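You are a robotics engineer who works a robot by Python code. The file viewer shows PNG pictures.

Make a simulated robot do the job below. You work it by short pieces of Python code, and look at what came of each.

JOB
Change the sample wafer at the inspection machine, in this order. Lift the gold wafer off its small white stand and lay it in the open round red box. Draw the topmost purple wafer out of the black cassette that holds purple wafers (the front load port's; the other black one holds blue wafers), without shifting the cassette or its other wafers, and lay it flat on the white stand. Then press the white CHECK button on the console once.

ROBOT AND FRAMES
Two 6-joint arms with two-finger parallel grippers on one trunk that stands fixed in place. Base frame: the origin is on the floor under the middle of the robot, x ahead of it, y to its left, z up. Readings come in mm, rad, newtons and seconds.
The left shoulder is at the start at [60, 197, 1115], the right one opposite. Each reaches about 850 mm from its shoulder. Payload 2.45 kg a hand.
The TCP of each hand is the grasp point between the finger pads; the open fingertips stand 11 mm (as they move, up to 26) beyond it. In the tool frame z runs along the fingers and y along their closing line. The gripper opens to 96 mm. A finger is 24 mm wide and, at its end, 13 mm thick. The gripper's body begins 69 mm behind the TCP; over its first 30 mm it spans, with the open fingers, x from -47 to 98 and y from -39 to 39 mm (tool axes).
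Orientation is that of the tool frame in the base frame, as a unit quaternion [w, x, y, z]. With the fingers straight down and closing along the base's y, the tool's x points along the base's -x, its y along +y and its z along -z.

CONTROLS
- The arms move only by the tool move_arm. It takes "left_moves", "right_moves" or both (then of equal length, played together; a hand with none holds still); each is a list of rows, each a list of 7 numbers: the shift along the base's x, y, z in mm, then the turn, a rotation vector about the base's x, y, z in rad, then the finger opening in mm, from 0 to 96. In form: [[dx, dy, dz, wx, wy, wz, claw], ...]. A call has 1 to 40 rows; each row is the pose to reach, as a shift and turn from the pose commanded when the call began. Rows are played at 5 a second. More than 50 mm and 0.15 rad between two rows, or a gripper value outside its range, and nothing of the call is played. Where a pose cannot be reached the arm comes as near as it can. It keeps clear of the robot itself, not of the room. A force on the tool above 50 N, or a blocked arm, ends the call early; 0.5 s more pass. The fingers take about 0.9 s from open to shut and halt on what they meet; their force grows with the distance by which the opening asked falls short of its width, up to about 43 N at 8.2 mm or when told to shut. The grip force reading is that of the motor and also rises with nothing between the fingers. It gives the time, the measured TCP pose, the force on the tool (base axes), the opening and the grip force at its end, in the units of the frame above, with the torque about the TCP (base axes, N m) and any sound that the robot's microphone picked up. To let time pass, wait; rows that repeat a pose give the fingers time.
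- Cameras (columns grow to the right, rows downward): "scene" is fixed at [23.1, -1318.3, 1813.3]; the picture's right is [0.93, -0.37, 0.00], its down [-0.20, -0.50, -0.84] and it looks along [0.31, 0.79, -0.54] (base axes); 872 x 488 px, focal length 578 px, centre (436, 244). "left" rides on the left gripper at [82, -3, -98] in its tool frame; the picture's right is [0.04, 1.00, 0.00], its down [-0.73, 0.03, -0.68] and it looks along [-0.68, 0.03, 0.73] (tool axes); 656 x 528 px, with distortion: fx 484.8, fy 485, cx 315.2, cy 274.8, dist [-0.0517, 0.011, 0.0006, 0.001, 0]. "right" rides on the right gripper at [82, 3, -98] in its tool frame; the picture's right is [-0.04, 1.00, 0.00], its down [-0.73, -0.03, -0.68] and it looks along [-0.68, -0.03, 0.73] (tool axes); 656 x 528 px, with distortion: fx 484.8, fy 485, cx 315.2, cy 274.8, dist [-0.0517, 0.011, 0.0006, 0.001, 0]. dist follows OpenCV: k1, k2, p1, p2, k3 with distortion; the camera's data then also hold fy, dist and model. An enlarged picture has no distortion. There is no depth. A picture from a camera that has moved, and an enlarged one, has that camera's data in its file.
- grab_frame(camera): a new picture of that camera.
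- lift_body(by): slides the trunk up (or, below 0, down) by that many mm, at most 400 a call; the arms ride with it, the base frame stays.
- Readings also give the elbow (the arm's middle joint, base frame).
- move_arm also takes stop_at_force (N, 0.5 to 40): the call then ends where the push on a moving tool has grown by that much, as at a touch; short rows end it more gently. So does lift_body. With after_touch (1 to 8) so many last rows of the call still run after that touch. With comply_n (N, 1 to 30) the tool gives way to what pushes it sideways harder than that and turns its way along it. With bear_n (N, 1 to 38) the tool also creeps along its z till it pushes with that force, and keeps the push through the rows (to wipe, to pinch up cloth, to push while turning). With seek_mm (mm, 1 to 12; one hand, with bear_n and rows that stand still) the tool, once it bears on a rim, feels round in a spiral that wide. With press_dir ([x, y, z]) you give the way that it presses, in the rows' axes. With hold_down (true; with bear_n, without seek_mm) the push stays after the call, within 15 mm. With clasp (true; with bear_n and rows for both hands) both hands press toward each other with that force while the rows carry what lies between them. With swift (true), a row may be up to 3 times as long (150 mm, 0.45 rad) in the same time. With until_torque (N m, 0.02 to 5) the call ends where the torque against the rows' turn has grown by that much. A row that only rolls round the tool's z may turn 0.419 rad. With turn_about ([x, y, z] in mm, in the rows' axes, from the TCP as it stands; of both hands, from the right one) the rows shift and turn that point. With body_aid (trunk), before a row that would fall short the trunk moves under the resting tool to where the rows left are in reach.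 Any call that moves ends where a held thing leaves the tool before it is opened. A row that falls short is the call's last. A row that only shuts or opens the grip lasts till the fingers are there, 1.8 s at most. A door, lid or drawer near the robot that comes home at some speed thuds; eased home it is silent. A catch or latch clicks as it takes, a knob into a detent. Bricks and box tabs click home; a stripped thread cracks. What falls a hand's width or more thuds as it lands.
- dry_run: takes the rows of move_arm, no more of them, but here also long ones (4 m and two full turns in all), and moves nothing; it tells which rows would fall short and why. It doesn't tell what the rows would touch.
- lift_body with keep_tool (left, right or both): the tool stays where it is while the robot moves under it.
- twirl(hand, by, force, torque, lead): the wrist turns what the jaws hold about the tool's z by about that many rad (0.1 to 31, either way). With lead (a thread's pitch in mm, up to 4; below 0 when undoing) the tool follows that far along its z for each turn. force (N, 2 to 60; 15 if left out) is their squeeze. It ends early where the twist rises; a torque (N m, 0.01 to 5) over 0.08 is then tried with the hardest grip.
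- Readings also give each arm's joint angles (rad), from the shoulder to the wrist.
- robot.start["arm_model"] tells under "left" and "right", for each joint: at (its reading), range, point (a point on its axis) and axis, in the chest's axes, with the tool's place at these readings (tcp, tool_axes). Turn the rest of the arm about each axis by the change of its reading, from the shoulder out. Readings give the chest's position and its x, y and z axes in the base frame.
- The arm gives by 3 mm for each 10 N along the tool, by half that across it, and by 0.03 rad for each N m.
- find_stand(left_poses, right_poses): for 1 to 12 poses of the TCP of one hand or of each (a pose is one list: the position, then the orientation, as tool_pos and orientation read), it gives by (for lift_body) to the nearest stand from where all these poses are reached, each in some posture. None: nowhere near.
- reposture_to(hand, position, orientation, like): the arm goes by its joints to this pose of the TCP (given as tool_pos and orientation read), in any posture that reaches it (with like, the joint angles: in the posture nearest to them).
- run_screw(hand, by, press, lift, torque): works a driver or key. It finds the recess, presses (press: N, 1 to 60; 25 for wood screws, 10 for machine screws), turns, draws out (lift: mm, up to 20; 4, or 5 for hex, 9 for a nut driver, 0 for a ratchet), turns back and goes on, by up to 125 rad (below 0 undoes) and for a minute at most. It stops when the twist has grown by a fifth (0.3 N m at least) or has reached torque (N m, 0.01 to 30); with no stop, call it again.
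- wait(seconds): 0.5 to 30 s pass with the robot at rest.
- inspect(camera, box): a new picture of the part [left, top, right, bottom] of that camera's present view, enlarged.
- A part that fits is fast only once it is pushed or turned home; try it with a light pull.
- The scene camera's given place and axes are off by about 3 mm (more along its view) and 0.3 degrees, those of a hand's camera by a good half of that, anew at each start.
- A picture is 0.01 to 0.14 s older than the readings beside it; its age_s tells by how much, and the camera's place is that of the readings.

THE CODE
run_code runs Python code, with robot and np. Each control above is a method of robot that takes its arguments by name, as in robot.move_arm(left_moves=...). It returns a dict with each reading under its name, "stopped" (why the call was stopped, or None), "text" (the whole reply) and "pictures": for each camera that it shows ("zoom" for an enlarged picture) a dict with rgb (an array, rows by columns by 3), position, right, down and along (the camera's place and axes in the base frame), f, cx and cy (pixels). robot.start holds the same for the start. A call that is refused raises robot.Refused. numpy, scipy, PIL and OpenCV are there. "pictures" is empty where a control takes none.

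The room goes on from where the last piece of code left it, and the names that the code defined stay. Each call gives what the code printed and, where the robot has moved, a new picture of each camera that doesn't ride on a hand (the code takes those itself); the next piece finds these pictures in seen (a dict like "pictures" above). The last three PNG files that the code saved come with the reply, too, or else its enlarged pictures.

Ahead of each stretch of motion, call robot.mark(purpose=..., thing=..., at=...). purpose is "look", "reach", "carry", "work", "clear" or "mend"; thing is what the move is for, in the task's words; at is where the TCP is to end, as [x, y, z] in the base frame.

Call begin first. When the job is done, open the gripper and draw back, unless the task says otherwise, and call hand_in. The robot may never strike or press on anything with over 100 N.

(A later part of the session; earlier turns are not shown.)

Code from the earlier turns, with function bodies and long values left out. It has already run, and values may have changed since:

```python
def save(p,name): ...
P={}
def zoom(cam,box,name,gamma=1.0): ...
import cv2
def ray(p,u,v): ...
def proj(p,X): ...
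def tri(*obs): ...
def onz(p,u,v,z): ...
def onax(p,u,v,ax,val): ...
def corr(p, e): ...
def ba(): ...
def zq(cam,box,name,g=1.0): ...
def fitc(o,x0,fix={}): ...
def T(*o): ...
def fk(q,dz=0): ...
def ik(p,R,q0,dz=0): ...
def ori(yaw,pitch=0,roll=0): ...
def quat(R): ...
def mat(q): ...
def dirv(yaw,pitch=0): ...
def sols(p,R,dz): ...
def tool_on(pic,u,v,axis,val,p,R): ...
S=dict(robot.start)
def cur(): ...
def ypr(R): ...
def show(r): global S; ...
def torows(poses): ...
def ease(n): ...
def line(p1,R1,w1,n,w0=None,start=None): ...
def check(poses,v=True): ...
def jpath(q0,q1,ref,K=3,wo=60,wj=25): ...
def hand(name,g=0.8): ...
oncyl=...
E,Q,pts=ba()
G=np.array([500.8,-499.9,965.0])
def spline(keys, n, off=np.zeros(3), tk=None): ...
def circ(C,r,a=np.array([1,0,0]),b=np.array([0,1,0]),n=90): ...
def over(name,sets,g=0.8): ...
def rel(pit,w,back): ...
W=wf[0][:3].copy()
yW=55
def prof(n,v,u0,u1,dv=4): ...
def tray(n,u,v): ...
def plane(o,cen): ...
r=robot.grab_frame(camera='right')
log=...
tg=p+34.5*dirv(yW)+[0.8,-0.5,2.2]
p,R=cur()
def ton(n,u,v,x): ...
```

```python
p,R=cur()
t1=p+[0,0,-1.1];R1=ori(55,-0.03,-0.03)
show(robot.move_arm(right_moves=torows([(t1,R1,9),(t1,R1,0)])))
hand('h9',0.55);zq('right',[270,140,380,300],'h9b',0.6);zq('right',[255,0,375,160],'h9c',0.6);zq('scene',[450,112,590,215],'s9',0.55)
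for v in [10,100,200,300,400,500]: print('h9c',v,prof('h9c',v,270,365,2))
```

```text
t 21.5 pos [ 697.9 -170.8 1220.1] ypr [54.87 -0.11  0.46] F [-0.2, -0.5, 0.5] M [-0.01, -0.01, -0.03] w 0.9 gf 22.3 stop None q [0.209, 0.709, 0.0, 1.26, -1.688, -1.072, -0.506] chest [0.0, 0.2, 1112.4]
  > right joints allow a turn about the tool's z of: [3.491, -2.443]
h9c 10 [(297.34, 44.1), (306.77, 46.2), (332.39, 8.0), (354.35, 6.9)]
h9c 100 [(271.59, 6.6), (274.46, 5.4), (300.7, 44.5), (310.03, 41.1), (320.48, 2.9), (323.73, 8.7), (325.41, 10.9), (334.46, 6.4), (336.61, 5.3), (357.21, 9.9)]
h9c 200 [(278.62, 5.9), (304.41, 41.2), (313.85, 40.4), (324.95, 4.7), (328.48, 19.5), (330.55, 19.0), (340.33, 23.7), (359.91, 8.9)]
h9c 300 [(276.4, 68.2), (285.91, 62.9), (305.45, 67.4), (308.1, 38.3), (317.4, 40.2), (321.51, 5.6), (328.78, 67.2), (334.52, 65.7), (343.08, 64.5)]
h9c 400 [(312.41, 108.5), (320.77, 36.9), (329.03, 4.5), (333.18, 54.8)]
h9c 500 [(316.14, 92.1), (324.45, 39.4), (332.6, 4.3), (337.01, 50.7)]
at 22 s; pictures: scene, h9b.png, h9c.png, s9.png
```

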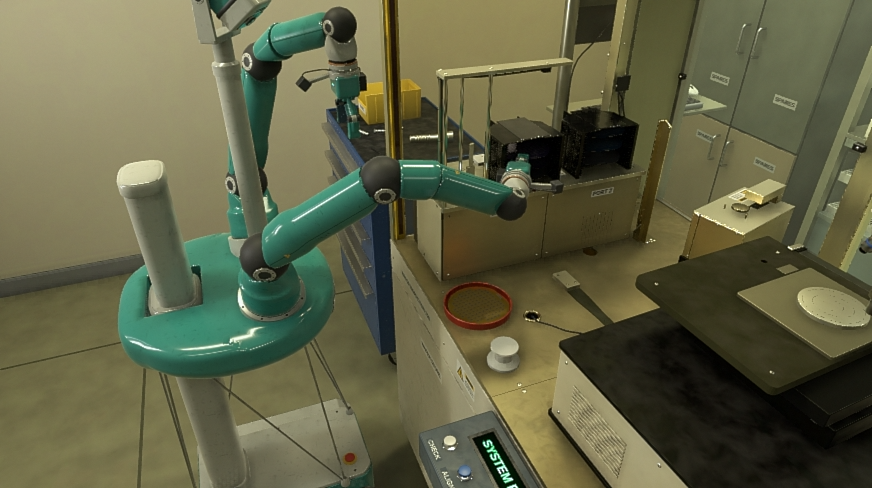

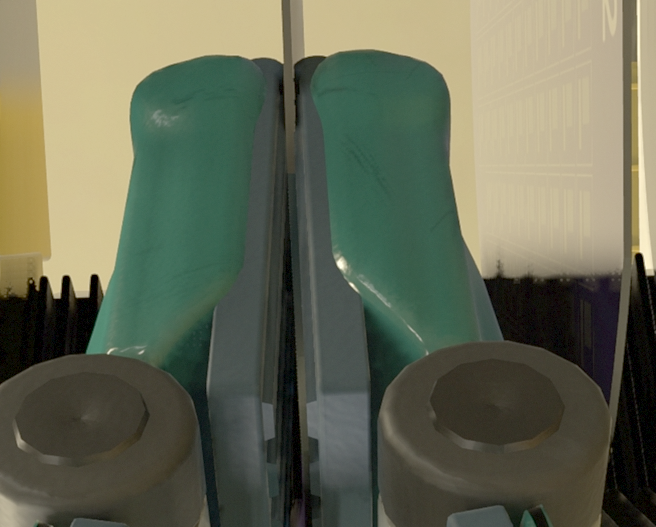

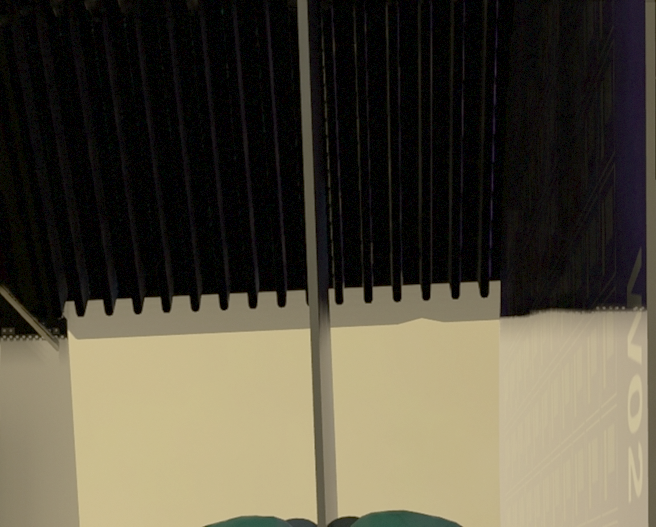

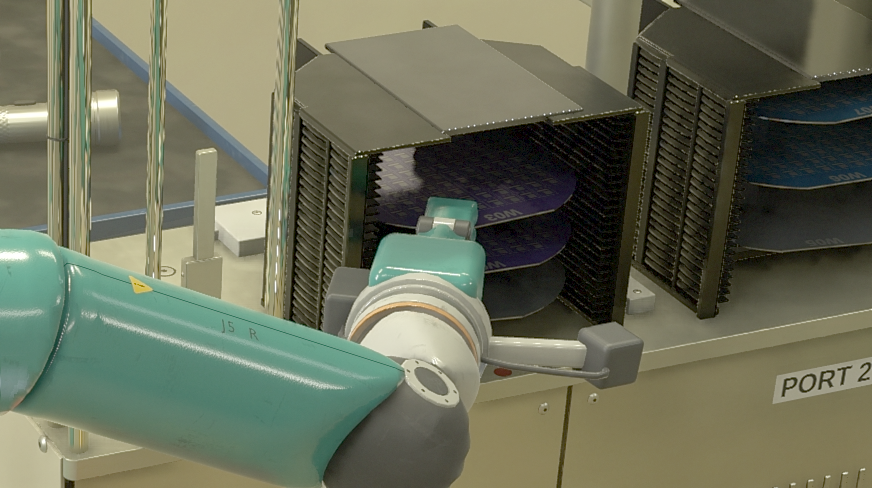

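```python
for a,b in [((303,188),(660,133)),((413,164),(265,57)),((580,134),(429,31))]:
    d=onz(Q['zc2'],*b,1270)-onz(Q['zc2'],*a,1270);print(d,np.degrees(np.arctan2(d[1],d[0])))
d=onz(Q['lc'],345,297,1143)-onz(Q['lc'],162,293,1143);print(np.degrees(np.arctan2(d[1],d[0])))
p,R=cur();offW=ori(55).T@(W-np.array([697.9,-170.5,W[2]]));print(offW)
robot.mark(purpose='work',thing='topmost purple wafer',at=[float(v) for v in p+[0,-125,1]])
show(robot.move_arm(right_moves=[[-0.005*d,-d,0.9,0,0,0,0] for d in [2,7,12,17,22,27,32,37,40]],stop_at_force=2.5))
hand('h10',0.55);zq('right',[255,130,375,290],'h10b',0.6);zq('right',[255,0,375,160],'h10c',0.6);zq('scene',[450,112,590,215],'s10',0.55)
```

```text
[170.69  -1.9    0.  ] -0.6389840613361556
[ -1.37 137.11   0.  ] 90.57273427811336
[  1.17 136.14   0.  ] 89.50721230724449
89.7312027870026
[-14.14   0.    87.06]
t 24.5 pos [ 697.9 -210.5 1223.4] ypr [54.85 -0.03  0.44] F [-0.1, 0.4, -1.0] M [-0.04, 0.0, -0.02] w 0.9 gf 38.5 stop None q [0.278, 0.726, 0.0, 1.171, -1.744, -1.145, -0.436] chest [0.1, 0.2, 1112.4]
  > right joints allow a turn about the tool's z of: [3.316, -2.443]
at 25 s; pictures: scene, h10b.png, h10c.png, s10.png
```

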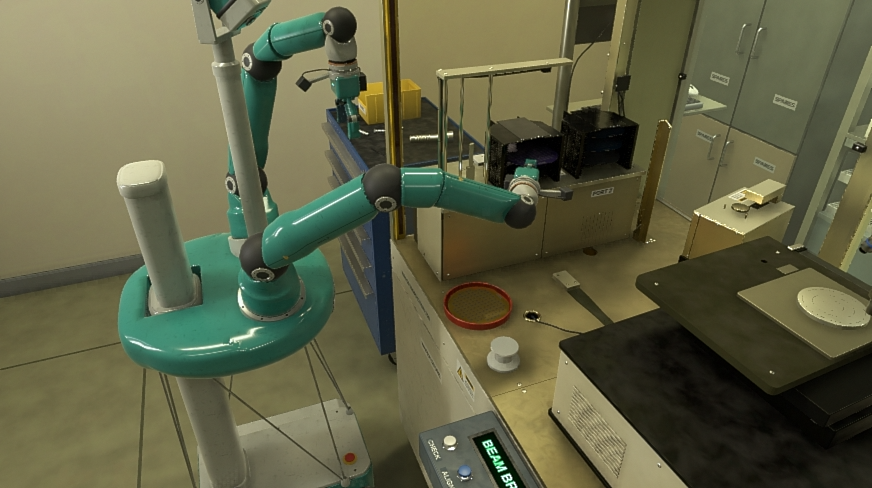

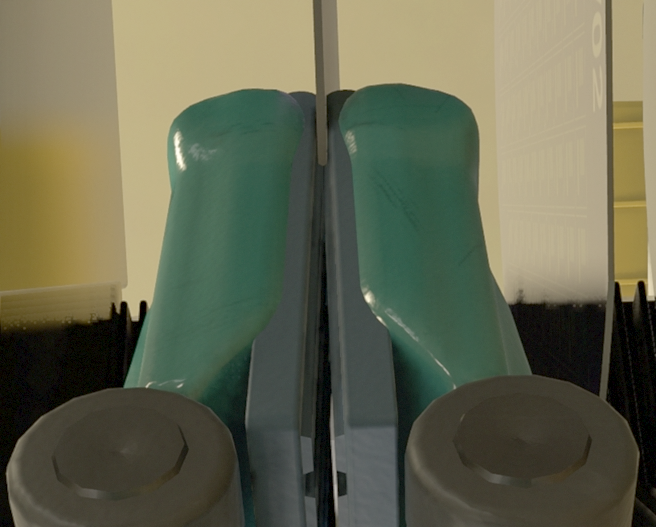

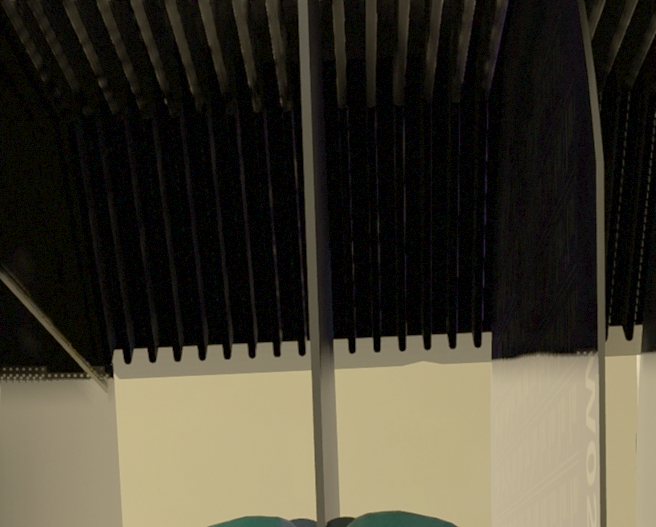

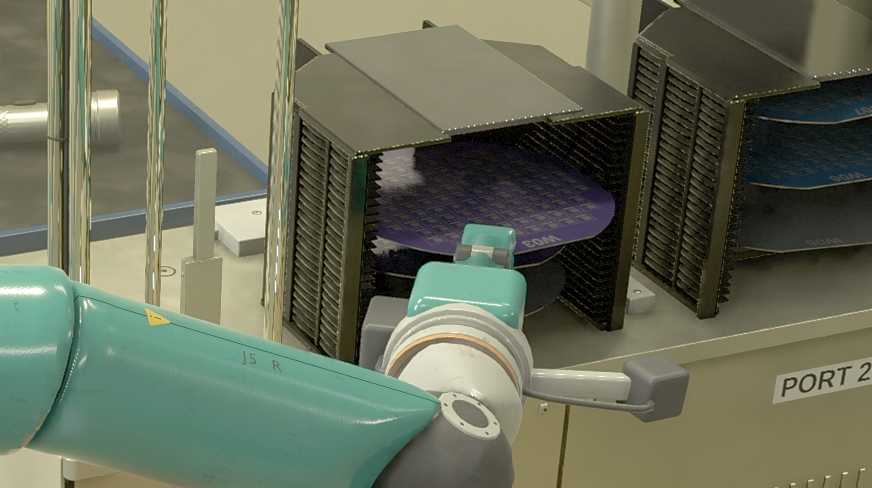

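```python
def ycyl(n,u,v,cen,r=73):
    c,d=tray(n,u,v);i=[0,2];a=d[i]@d[i];w=c[i]-cen[i];b=w@d[i];t=(-b-np.sqrt(max(b*b-a*(w@w-r**2),0)))/a;return c+t*d
print(prof('h8b',200,630,655,2),prof('h9b',200,605,645,2),prof('h10b',200,590,625,2))
print(ycyl('h8b',645,200,offW,75),ycyl('h9b',622.5,200,offW,75),ycyl('h10b',606.5,200,offW+ori(55).T@[0,40,0],75))
def shift(a,b,box):
    l,t,r_,bt=box;A=cv2.cvtColor(Q[a]['rgb'],cv2.COLOR_RGB2GRAY)[t:bt,l:r_].astype(np.float32);B_=cv2.cvtColor(Q[b]['rgb'],cv2.COLOR_RGB2GRAY)[t:bt,l:r_].astype(np.float32)
    return cv2.findTransformECC(A,B_,np.eye(2,3,dtype=np.float32),cv2.MOTION_TRANSLATION)[1][:,2]
print(shift('s7','s10',(300,10,660,160)))
```

```text
[(646.85, 66.7)] [(622.79, 89.9), (631.42, 61.8), (638.52, 146.5)] [(606.76, 87.1), (613.43, 47.9)]
[ 3.68 31.67 14.21] [ 3.76 29.75 14.23] [-15.14  31.47  48.11]
[-0.02  0.01]
at 25 s; pictures: none, as the robot has not moved
```

```python
show(robot.move_arm(right_moves=[[-0.005*d,-d,-0.4,0,0,0,0] for d in np.arange(1,17)*4.9],stop_at_force=2.5))
zq('scene',[450,112,590,215],'s11',0.55);print(shift('s7','s11',(300,10,660,140)));hand('h11',0.6)
p,R=cur();c=p+R@offW;print(c)
over('s11',[circ(c,75)],0.55)
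poses=spline([([733,-262,1221],[49,0,0],0),([690,-315,1200],[39,0,0],0),([575,-420,1085],[23,0,0],0),([507,-494,1000],[15.5,0,0],0),(G+[0,0,12],[15,0,0],0)],22,offW)
check(poses,False)
for pp,Rr,w in poses: print('wafer',(pp+Rr@offW).round(0),'cam',(pp+Rr@[100,0,-105]).round(0),'wrist',(pp+Rr@[0,0,-222]).round(0))
```

```text
t 28.2 pos [ 696.  -286.7 1219.4] ypr [54.85 -0.03  0.44] F [-0.4, 0.4, 0.0] M [-0.03, 0.02, 0.02] w 0.9 gf 38.1 stop None q [0.405, 0.806, 0.0, 0.937, -1.82, -1.299, -0.304] chest [0.1, 0.2, 1112.4]
  > right joints allow a turn about the tool's z of: [3.316, -2.618]
[-0.01 -0.05]
[ 734.57 -207.38 1219.56]
max step 40.83518409716603 0.05718688663737308
every row is in reach
wafer [ 735. -217. 1220.] cam [ 714. -439. 1219.] wrist [ 565. -475. 1220.]
wafer [ 734. -227. 1221.] cam [ 710. -450. 1220.] wrist [ 560. -483. 1220.]
wafer [ 734. -240. 1221.] cam [ 705. -461. 1221.] wrist [ 554. -491. 1221.]
wafer [ 733. -253. 1221.] cam [ 698. -473. 1221.] wrist [ 547. -499. 1221.]
wafer [ 732. -266. 1221.] cam [ 690. -486. 1221.] wrist [ 538. -507. 1221.]
wafer [ 726. -280. 1218.] cam [ 675. -497. 1218.] wrist [ 521. -512. 1218.]
wafer [ 713. -293. 1212.] cam [ 652. -508. 1212.] wrist [ 498. -515. 1212.]
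wafer [ 698. -307. 1204.] cam [ 626. -518. 1204.] wrist [ 472. -518. 1204.]
wafer [ 682. -324. 1194.] cam [ 599. -531. 1194.] wrist [ 445. -523. 1194.]
wafer [ 662. -343. 1177.] cam [ 568. -545. 1177.] wrist [ 415. -529. 1177.]
wafer [ 639. -363. 1155.] cam [ 533. -560. 1155.] wrist [ 381. -535. 1155.]
wafer [ 615. -384. 1129.] cam [ 498. -574. 1129.] wrist [ 348. -541. 1129.]
wafer [ 592. -404. 1104.] cam [ 466. -589. 1104.] wrist [ 318. -548. 1104.]
wafer [ 573. -422. 1082.] cam [ 440. -602. 1082.] wrist [ 293. -555. 1082.]
wafer [ 554. -442. 1062.] cam [ 415. -616. 1062.] wrist [ 270. -564. 1062.]
wafer [ 537. -461. 1043.] cam [ 391. -630. 1043.] wrist [ 249. -573. 1043.]
wafer [ 522. -477. 1025.] cam [ 372. -643. 1025.] wrist [ 231. -581. 1025.]
wafer [ 512. -489. 1010.] cam [ 359. -651. 1010.] wrist [ 219. -587. 1010.]
wafer [ 507. -494.  999.] cam [ 352. -656.  999.] wrist [ 212. -590.  999.]
wafer [ 503. -498.  989.] cam [ 348. -658.  989.] wrist [ 209. -592.  989.]
wafer [ 501. -499.  982.] cam [ 346. -659.  982.] wrist [ 207. -593.  982.]
wafer [ 501. -500.  977.] cam [ 345. -660.  977.] wrist [ 206. -594.  977.]
at 28 s; pictures: scene, s11.png, h11.png, s11_o.png
```

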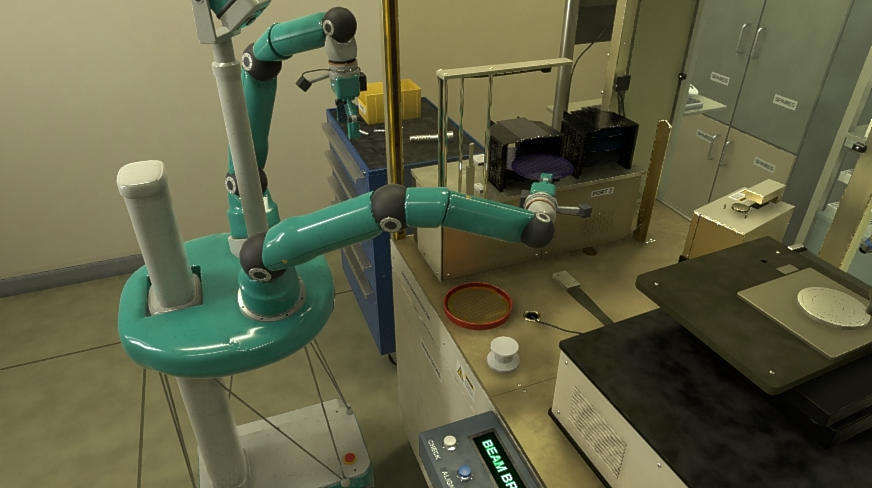

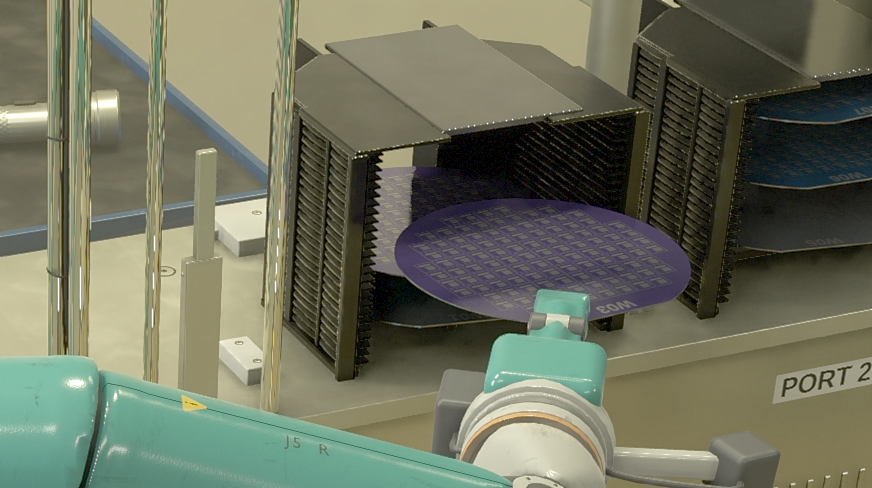

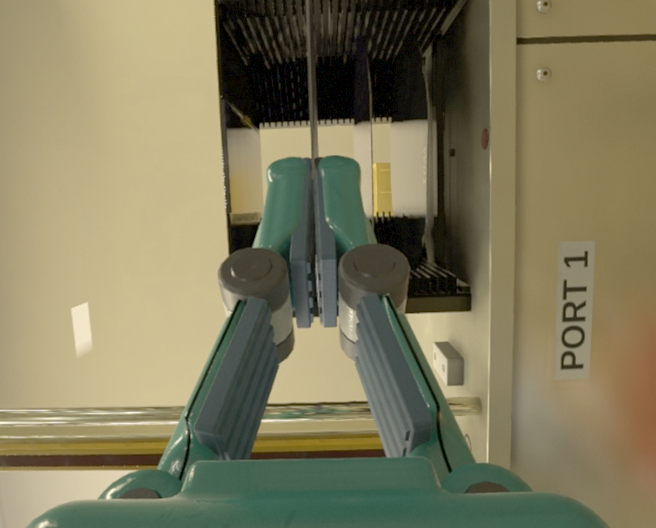

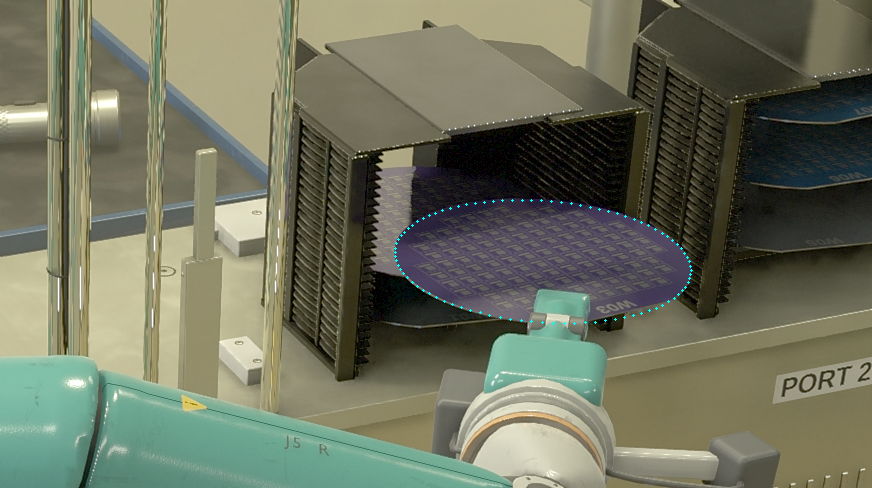

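```python
robot.mark(purpose='carry',thing='topmost purple wafer',at=[float(v) for v in G-ori(15)@offW])
show(robot.move_arm(right_moves=torows(poses)))
hand('h12');zq('right',[255,0,455,300],'h12a',0.8);zq('scene',[440,305,560,390],'s12',0.8)
p,R=cur();c=p+R@offW;print(c)
over('s12',[circ(c,75),circ([*G[:2],920],37)])
```

```text
t 33.0 pos [ 420.9 -537.4  979.8] ypr [14.88  0.09 -0.28] F [0.2, -0.1, -0.9] M [-0.02, 0.04, 0.04] w 0.9 gf 37.8 stop None q [1.234, 0.738, 0.0, 1.794, -1.546, -1.447, -1.302] chest [-0.2, -0.0, 1112.4]
  > right joints allow a turn about the tool's z of: [4.189, -1.571]
[ 501.41 -501.38  979.59]
at 33 s; pictures: scene, h12a.png, s12.png, s12_o.png
```

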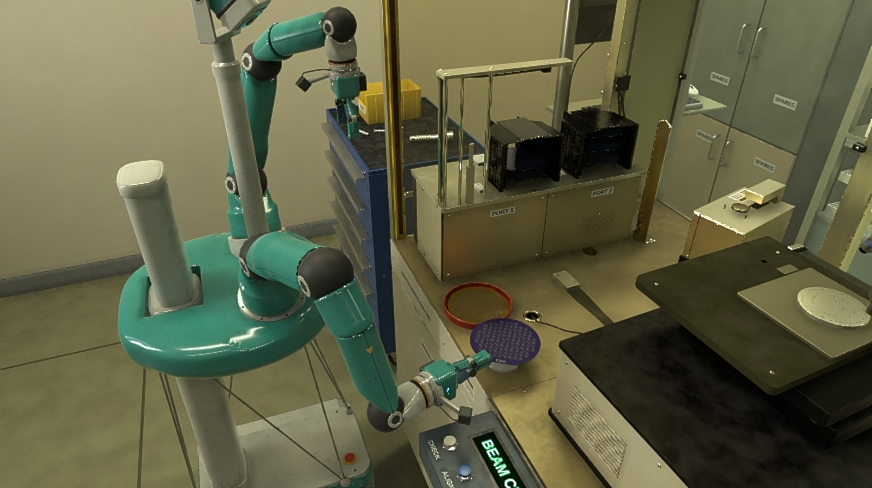

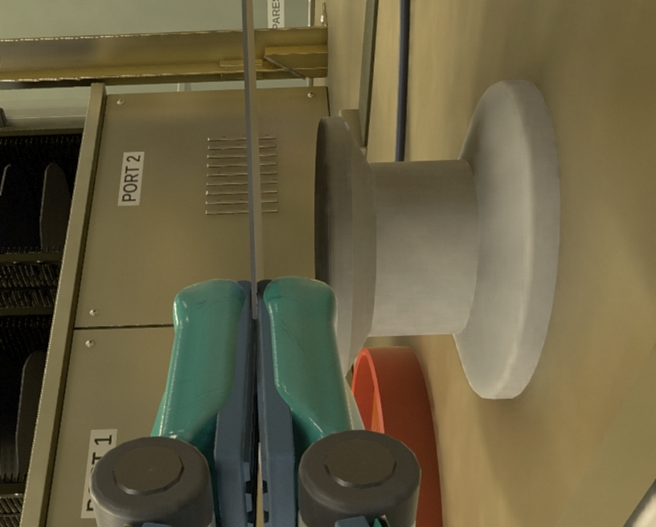

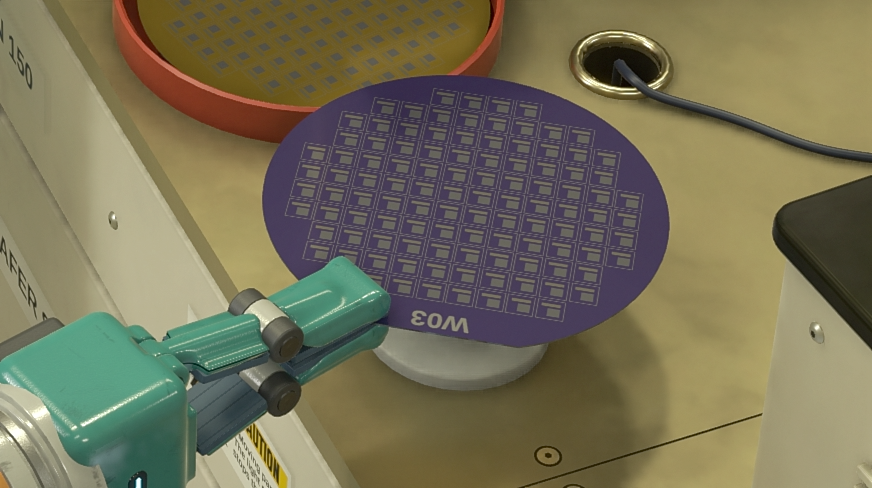

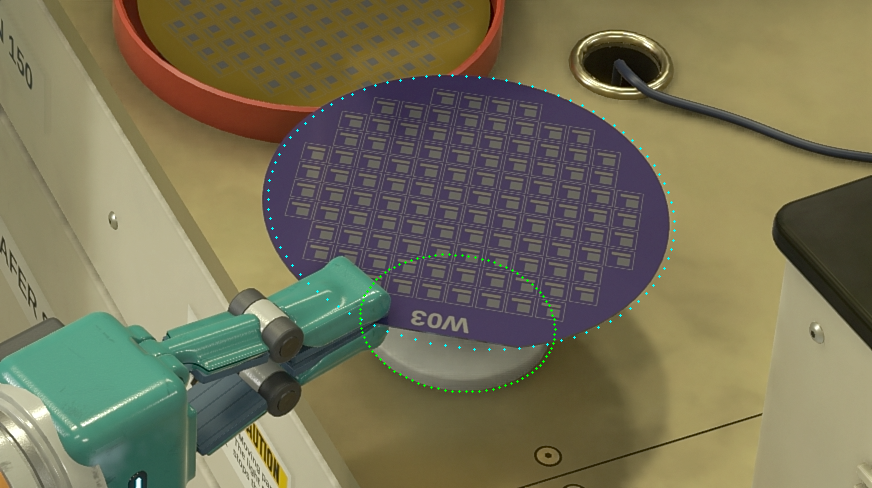

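```python
show(robot.move_arm(right_moves=[[1.2*s,0.3*s,-15.0*s,0,0,0,0] for s in [0.3,0.6,0.8,0.93,1]],stop_at_force=2.5))
zq('right',[270,0,400,170],'h13a',0.7);zq('scene',[440,305,560,390],'s13',0.8)
over('s13',[circ(G,75)])
```

```text
t 34.8 pos [ 422.7 -537.   965.1] ypr [14.88 -0.26 -0.21] F [-0.1, 0.0, 1.2] M [0.01, -0.08, -0.02] w 0.9 gf 38.8 stop stopped in row 5 (right hand): the force on the tool changed by as much as was asked; the commanded pose now lies on the row's line, as far along as the tool got q [1.234, 0.782, 0.0, 1.772, -1.543, -1.45, -1.321] chest [-0.4, 0.2, 1112.4]
  > right joints allow a turn about the tool's z of: [4.189, -1.571]
  > stopped in row 5 (right hand): the force on the tool changed by as much as was asked; the commanded pose now lies on the row's line, as far along as the tool got
at 35 s; pictures: scene, h13a.png, s13.png, s13_o.png
```

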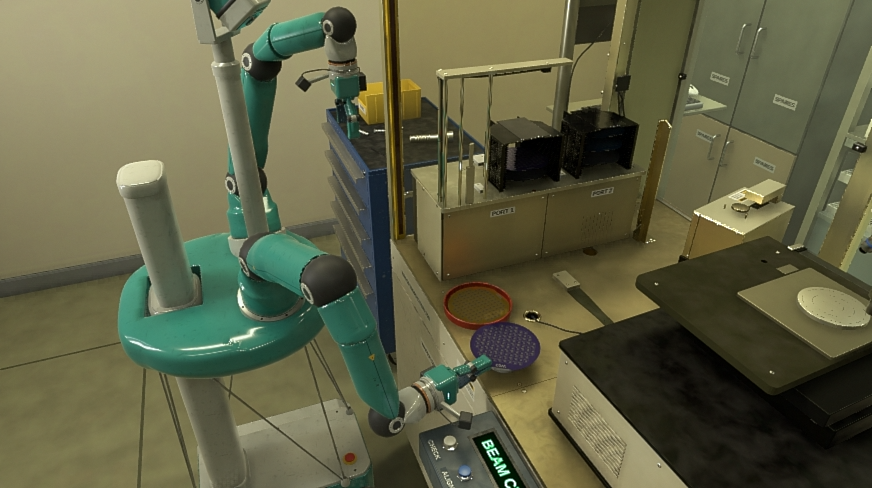

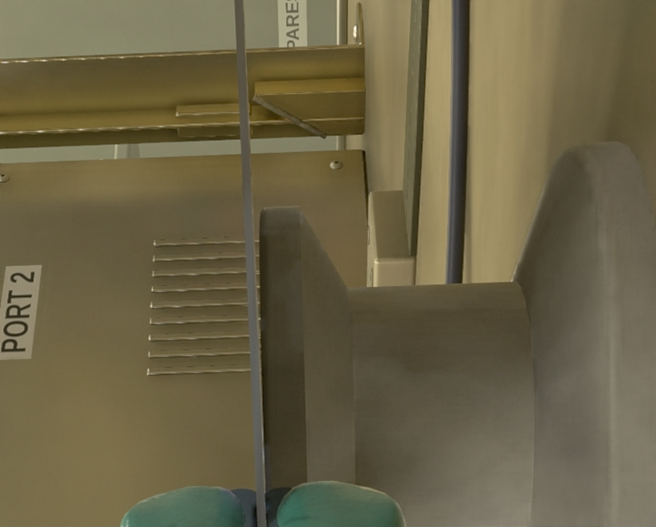

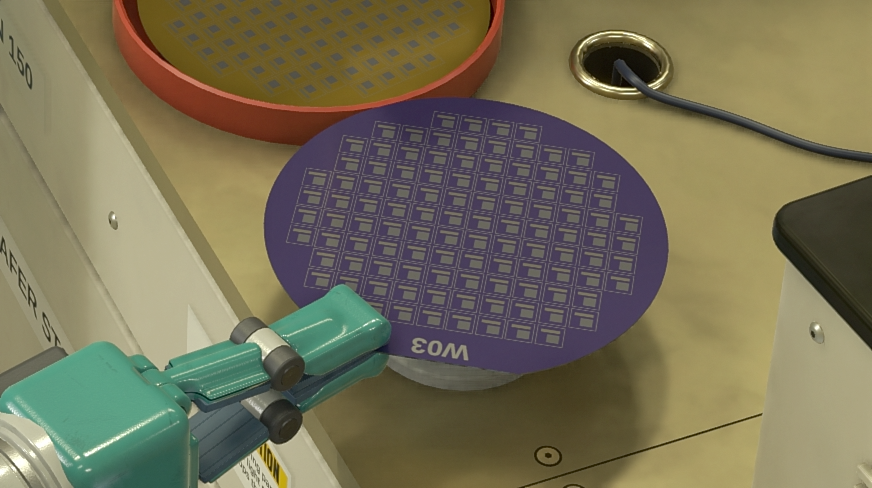

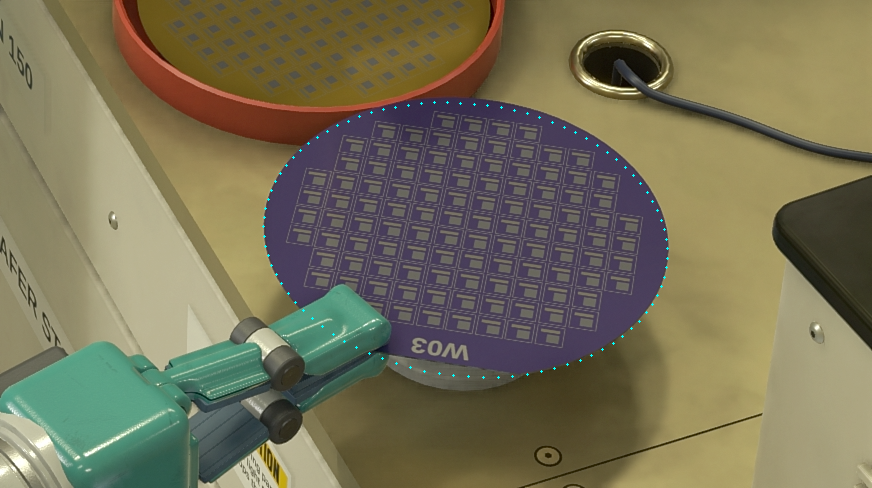

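```python
p,R=cur();d=-dirv(15)
robot.mark(purpose='clear',thing='topmost purple wafer',at=[float(v) for v in p+32*d])
show(robot.move_arm(right_moves=[[0,0,0,0,0,0,18]]+[[*map(float,d*s),0,0,0,18] for s in [5,14,24,32]]))
zq('right',[270,0,400,170],'h14a',0.7);zq('scene',[440,305,560,390],'s14',0.8)
zq('scene',[405,400,545,488],'s14b',0.8)
print('CHECK base',onz(Q['zb'],278,260,905.5),[onz(Q['zb'],278,238,z) for z in [914,917,920]])
K=np.array([311.3,-650.3,917.])
for yaw in [0,15,30]:
  for pit in [60,75,85,90]:
    Rr=ori(yaw,pit);q,e=ik(K-25*Rr[:,2],Rr,[1.2,0.6,0,1.5,-2.3,-1.2,-0.3]);print(yaw,pit,q,round(e,1))
```

```text
t 36.8 pos [ 390.7 -542.9  964.1] ypr [14.88  0.02 -0.63] F [-0.9, 0.8, 0.3] M [-0.01, 0.05, -0.01] w 18.2 gf 0.0 stop None q [1.306, 0.764, 0.0, 1.785, -1.604, -1.484, -1.326] chest [-0.1, 0.1, 1112.4]
  > right joints allow a turn about the tool's z of: [4.189, -1.571]
CHECK base [ 311.28 -650.5   905.5 ] [array([ 312.26, -647.87,  914.  ]), array([ 311.3 , -650.09,  917.  ]), array([ 310.34, -652.32,  920.  ])]
0 60 [ 1.27  0.45  0.    1.66 -2.46 -0.67 -0.27] 0.0
0 75 [ 1.18  0.45  0.    1.59 -2.86 -0.68  0.16] 13.4
0 85 [ 1.18  0.46  0.    1.58 -2.86 -0.7   0.16] 48.4
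0 90 [ 1.18  0.46  0.    1.58 -2.86 -0.7   0.16] 65.8
15 60 [ 1.28  0.52  0.    1.5  -2.57 -0.87 -0.38] 0.0
15 75 [ 1.19  0.49  0.    1.5  -2.86 -0.8  -0.09] 14.2
15 85 [ 1.18  0.47  0.    1.55 -2.86 -0.74 -0.1 ] 48.6
15 90 [ 1.18  0.46  0.    1.58 -2.86 -0.7  -0.11] 65.8
30 60 [ 1.28  0.6   0.    1.31 -2.67 -1.07 -0.5 ] 0.0
30 75 [ 1.2   0.53  0.    1.42 -2.86 -0.91 -0.34] 18.2
30 85 [ 1.18  0.48  0.    1.53 -2.86 -0.77 -0.36] 50.0
30 90 [ 1.18  0.46  0.    1.58 -2.86 -0.7  -0.37] 65.8
at 37 s; pictures: scene, h14a.png, s14.png, s14b.png
```

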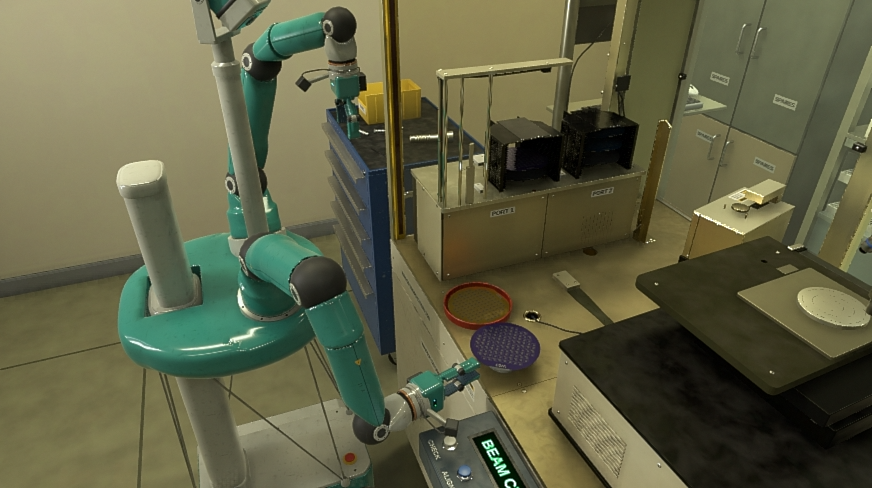

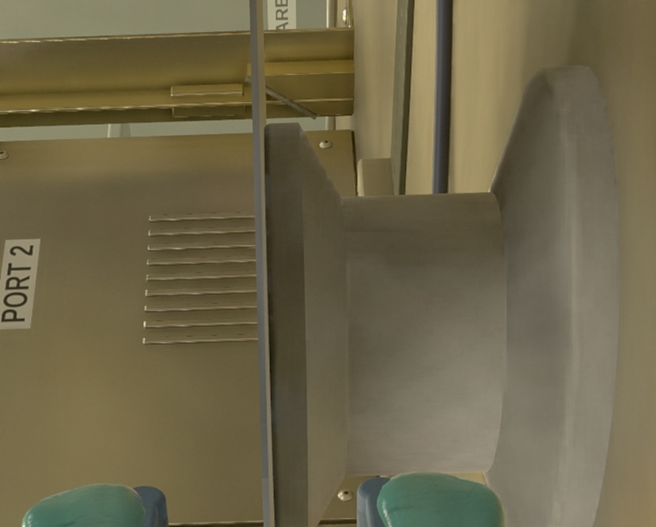

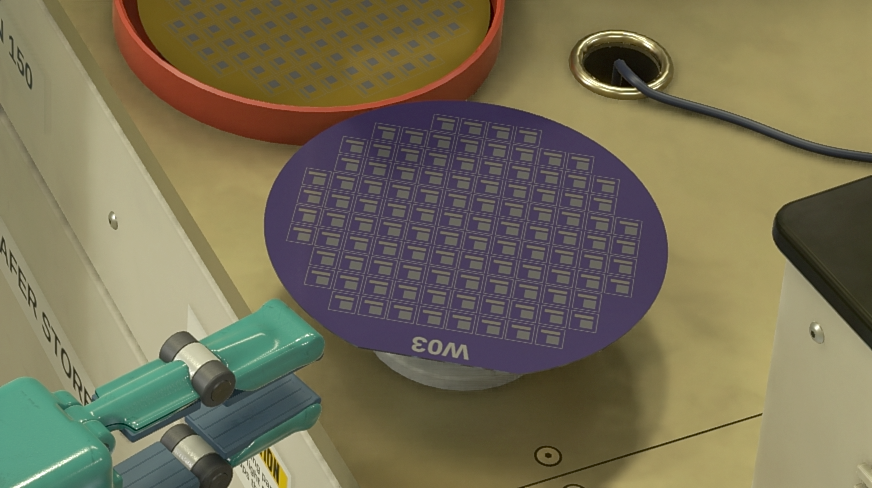

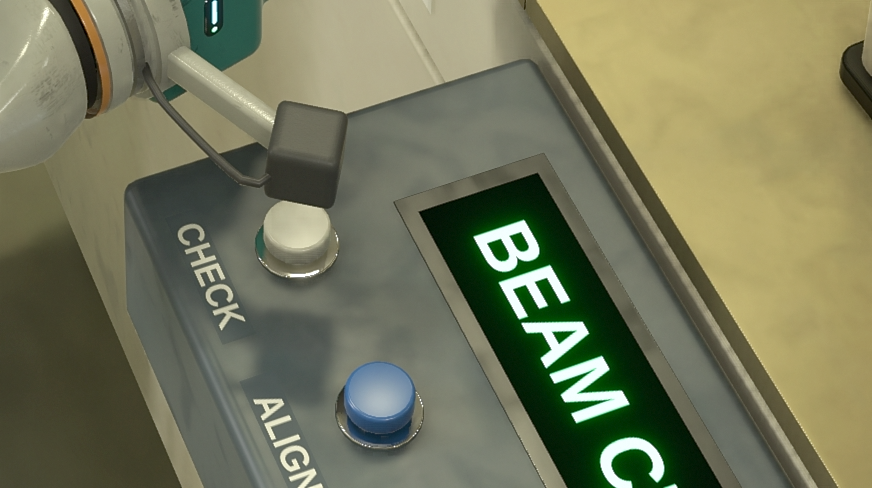

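```python
offK=np.array([0,10,24.])
poses=spline([([360,-597,966],[12,33,0],4),(K+[0,0,22],[10,60,0],0)],12,offK)
poses=[(a,b,0.0 if i>3 else 14-4.0*i) for i,(a,b,w) in enumerate(poses)]
check(poses,False);print([ (a+b@[95,18,-98]).round(0) for a,b,w in poses[:4]])
if 'every row' in robot.dry_run(right_moves=torows(poses))['text']:
    robot.mark(purpose='reach',thing='white CHECK button',at=[float(v) for v in poses[-1][0]])
    show(robot.move_arm(right_moves=torows(poses)))
    hand('h15');zq('scene',[405,400,545,488],'s15',0.8)
    p,R=cur();print(p+R@offK)
    over('h15',[circ(K,12),[p+R@offK],circ([*K[:2],906],15.5)])
```

```text
max step 14.22324986082425 0.11015552766325547
every row is in reach
[array([ 314., -666.,  957.]), array([ 306., -673.,  970.]), array([ 298., -682.,  984.]), array([ 290., -691.,  998.])]
t 40.1 pos [ 308.  -651.8  965.5] ypr [10.56 60.02  0.73] F [0.0, 0.3, 0.0] M [-0.05, -0.03, 0.0] w 0.1 gf 30.3 stop None q [1.26, 0.45, 0.0, 1.532, -2.576, -0.85, -0.265] chest [-0.2, 0.1, 1112.4]
  > right joints allow a turn about the tool's z of: [3.142, -2.618]
[ 311.25 -651.06  939.71]
at 40 s; pictures: scene, h15.png, s15.png, h15_o.png
```

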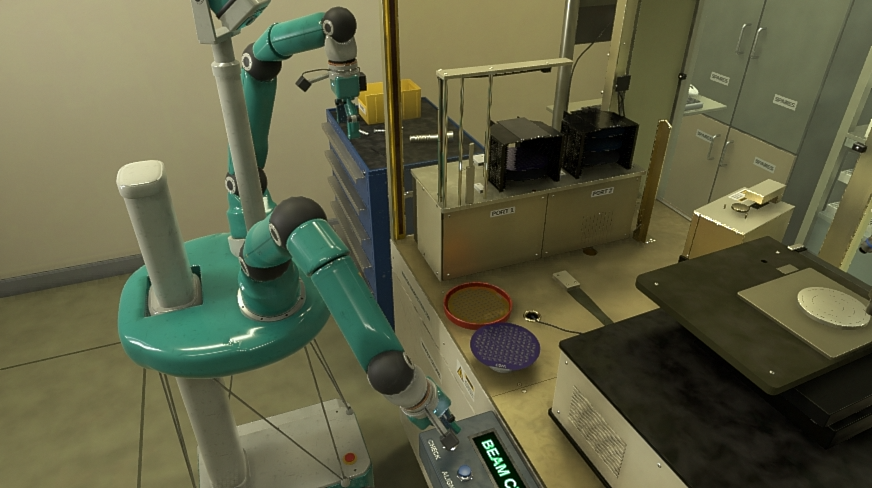

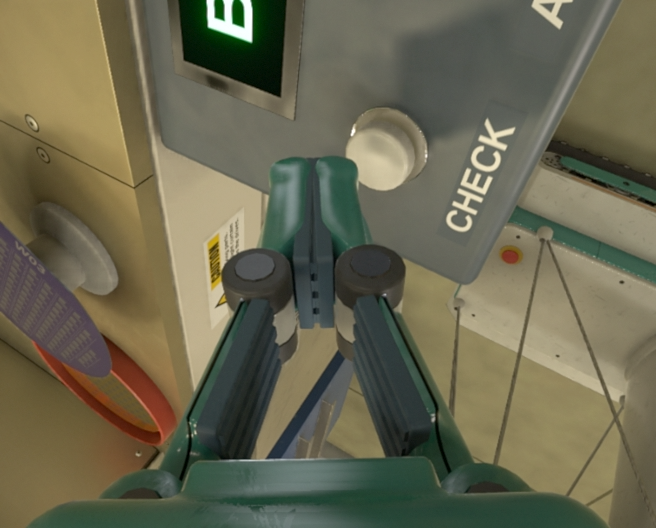

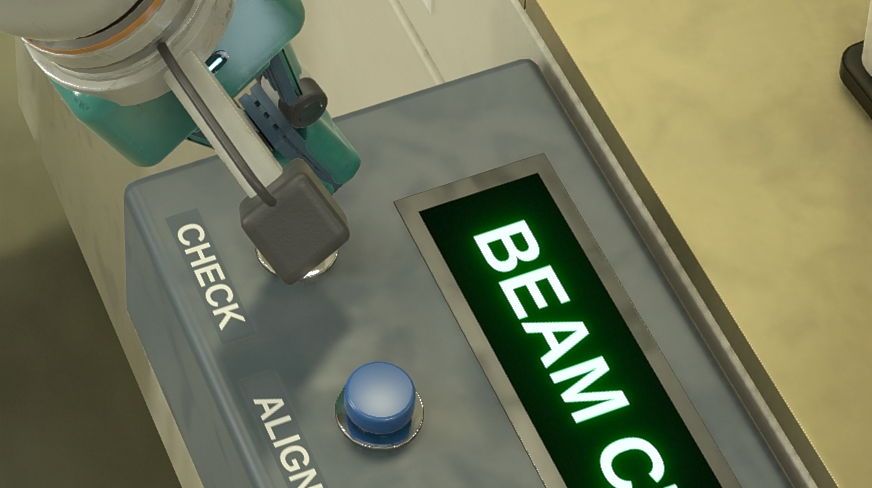

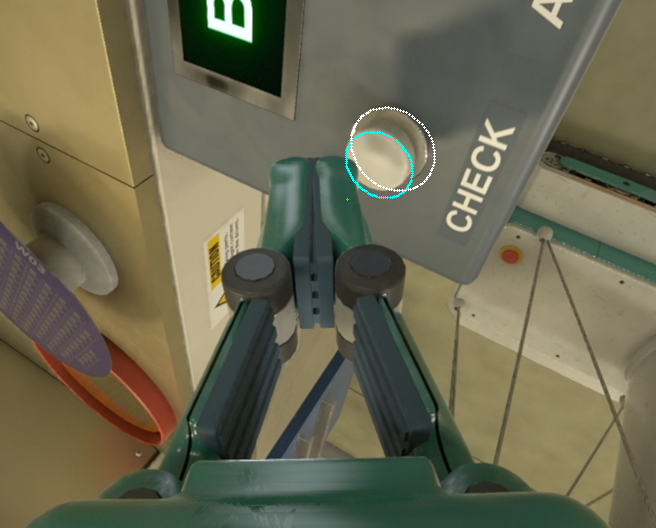

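```python
print(T(('h15',379,159),('zb',278,238)))
p,R=cur()
robot.mark(purpose='work',thing='white CHECK button',at=[float(v) for v in p+[0,0,-28]])
rows=[[0,-0.5,-d,0,0,0,0] for d in [5,10,15,19,22,24,26,28,30,32,34]]+[[0,-0.5,12,0,0,0,0]]
show(robot.move_arm(right_moves=rows,stop_at_force=9,after_touch=1))
hand('h16');zq('scene',[405,400,545,488],'s16',0.8)
```

```text
(array([ 295.85, -686.82,  966.43]), array([0.36, 0.36]))
t 43.6 pos [ 307.5 -653.8  984.4] ypr [10.72 60.26  0.98] F [-0.9, 0.1, 0.2] M [0.03, -0.01, -0.01] w 0.1 gf 31.4 stop None q [1.257, 0.421, 0.0, 1.517, -2.599, -0.887, -0.229] chest [0.4, -0.9, 1113.1]
  > right joints allow a turn about the tool's z of: [3.142, -2.793]
  > a touch in row 11; it went on from row 12
  > heard: click
at 44 s; pictures: scene, h16.png, s16.png
```

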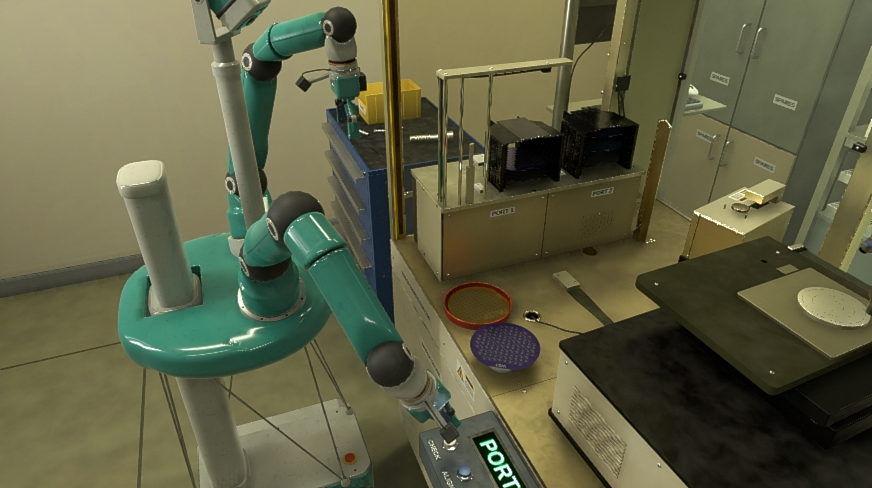

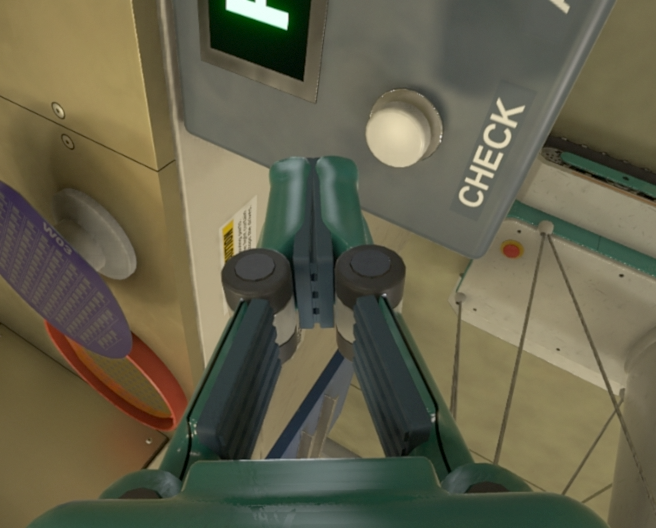

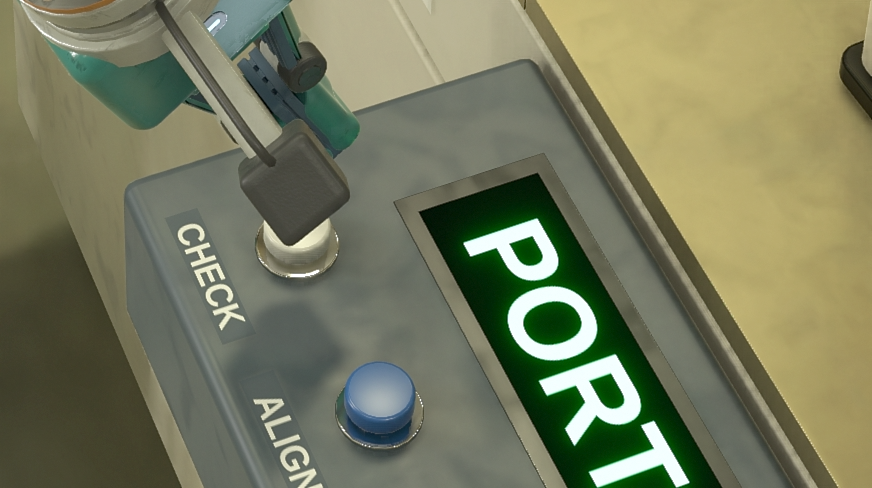

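```python
p,R=cur();tg=p+[-25,15,75]
poses=line(tg,ori(10,52),96,6,w0=0)
t=robot.dry_run(right_moves=torows(poses))['text'];print(t)
if 'every row' in t:
    robot.mark(purpose='clear',thing='white CHECK button',at=[float(v) for v in tg])
    show(robot.move_arm(right_moves=torows(poses)))
zq('scene',[482,112,570,196],'e1',0.45);zq('scene',[425,270,600,385],'e2');hand('e3')
print('cassette',shift('zc2','e1',(240,20,680,160)),'W02/W01',shift('zc2','e1',(340,315,560,410)))
```

```text
every row is in reach
t 45.3 pos [ 285.  -638.6 1059.5] ypr [ 9.25 52.   -0.53] F [0.1, -0.4, -0.2] M [0.03, 0.03, -0.01] w 95.5 gf 0.0 stop None q [1.349, 0.258, 0.0, 1.587, -2.443, -1.042, -0.353] chest [0.4, -0.2, 1112.3]
  > right joints allow a turn about the tool's z of: [3.316, -2.618]
cassette [0.01 0.  ] W02/W01 [ 2.53 -0.3 ]
at 45 s; pictures: scene, e1.png, e2.png, e3.png
```

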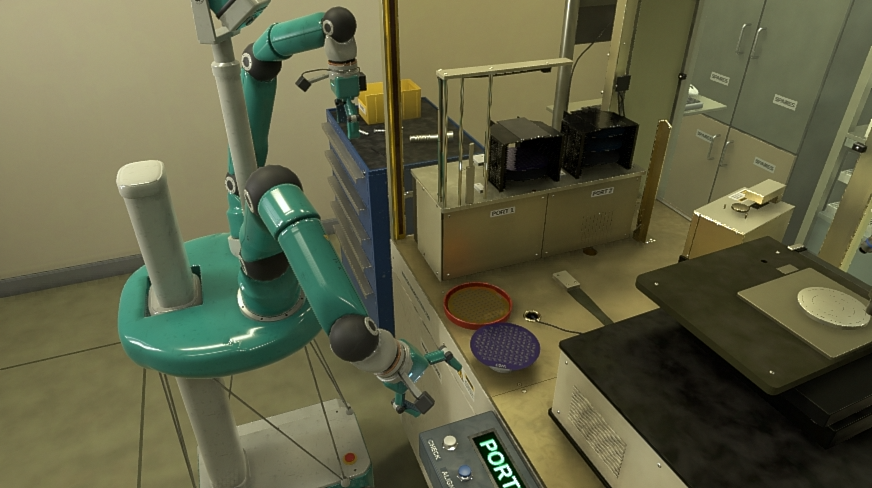

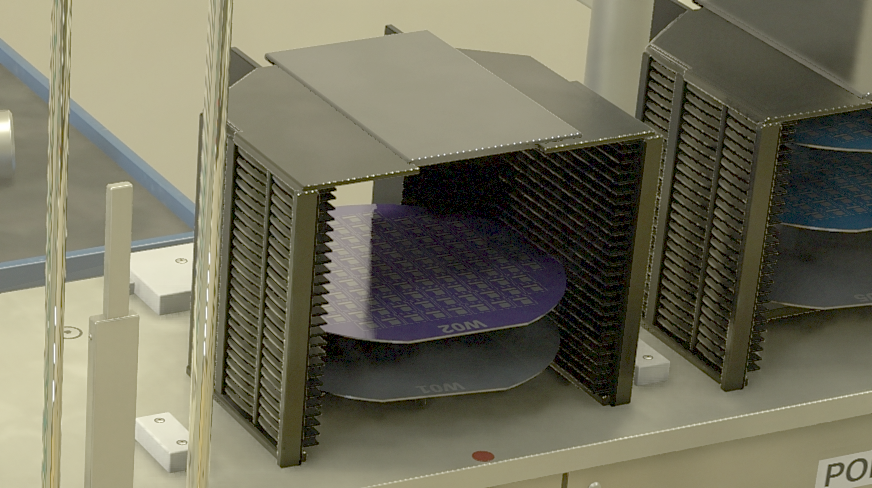

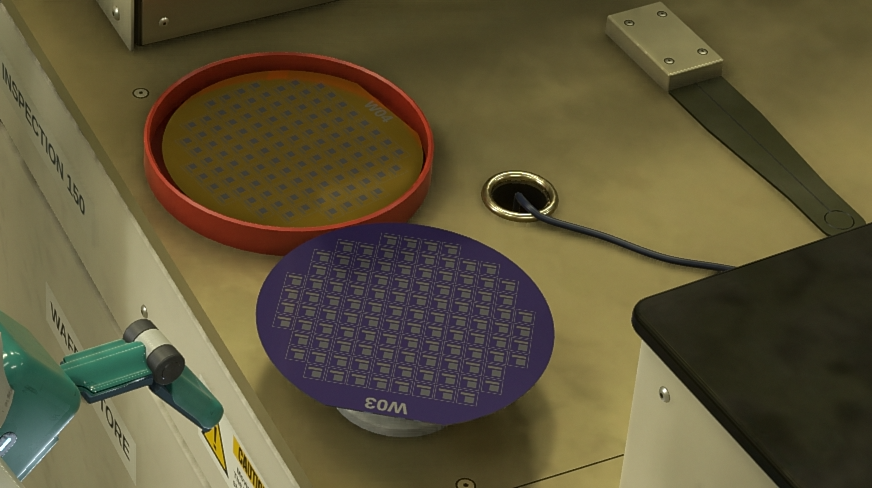

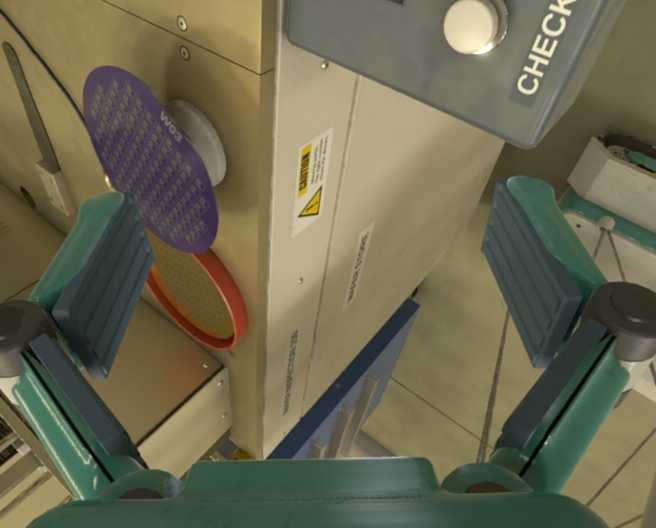

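Request:
hand_in()

```text
Handed in.
```

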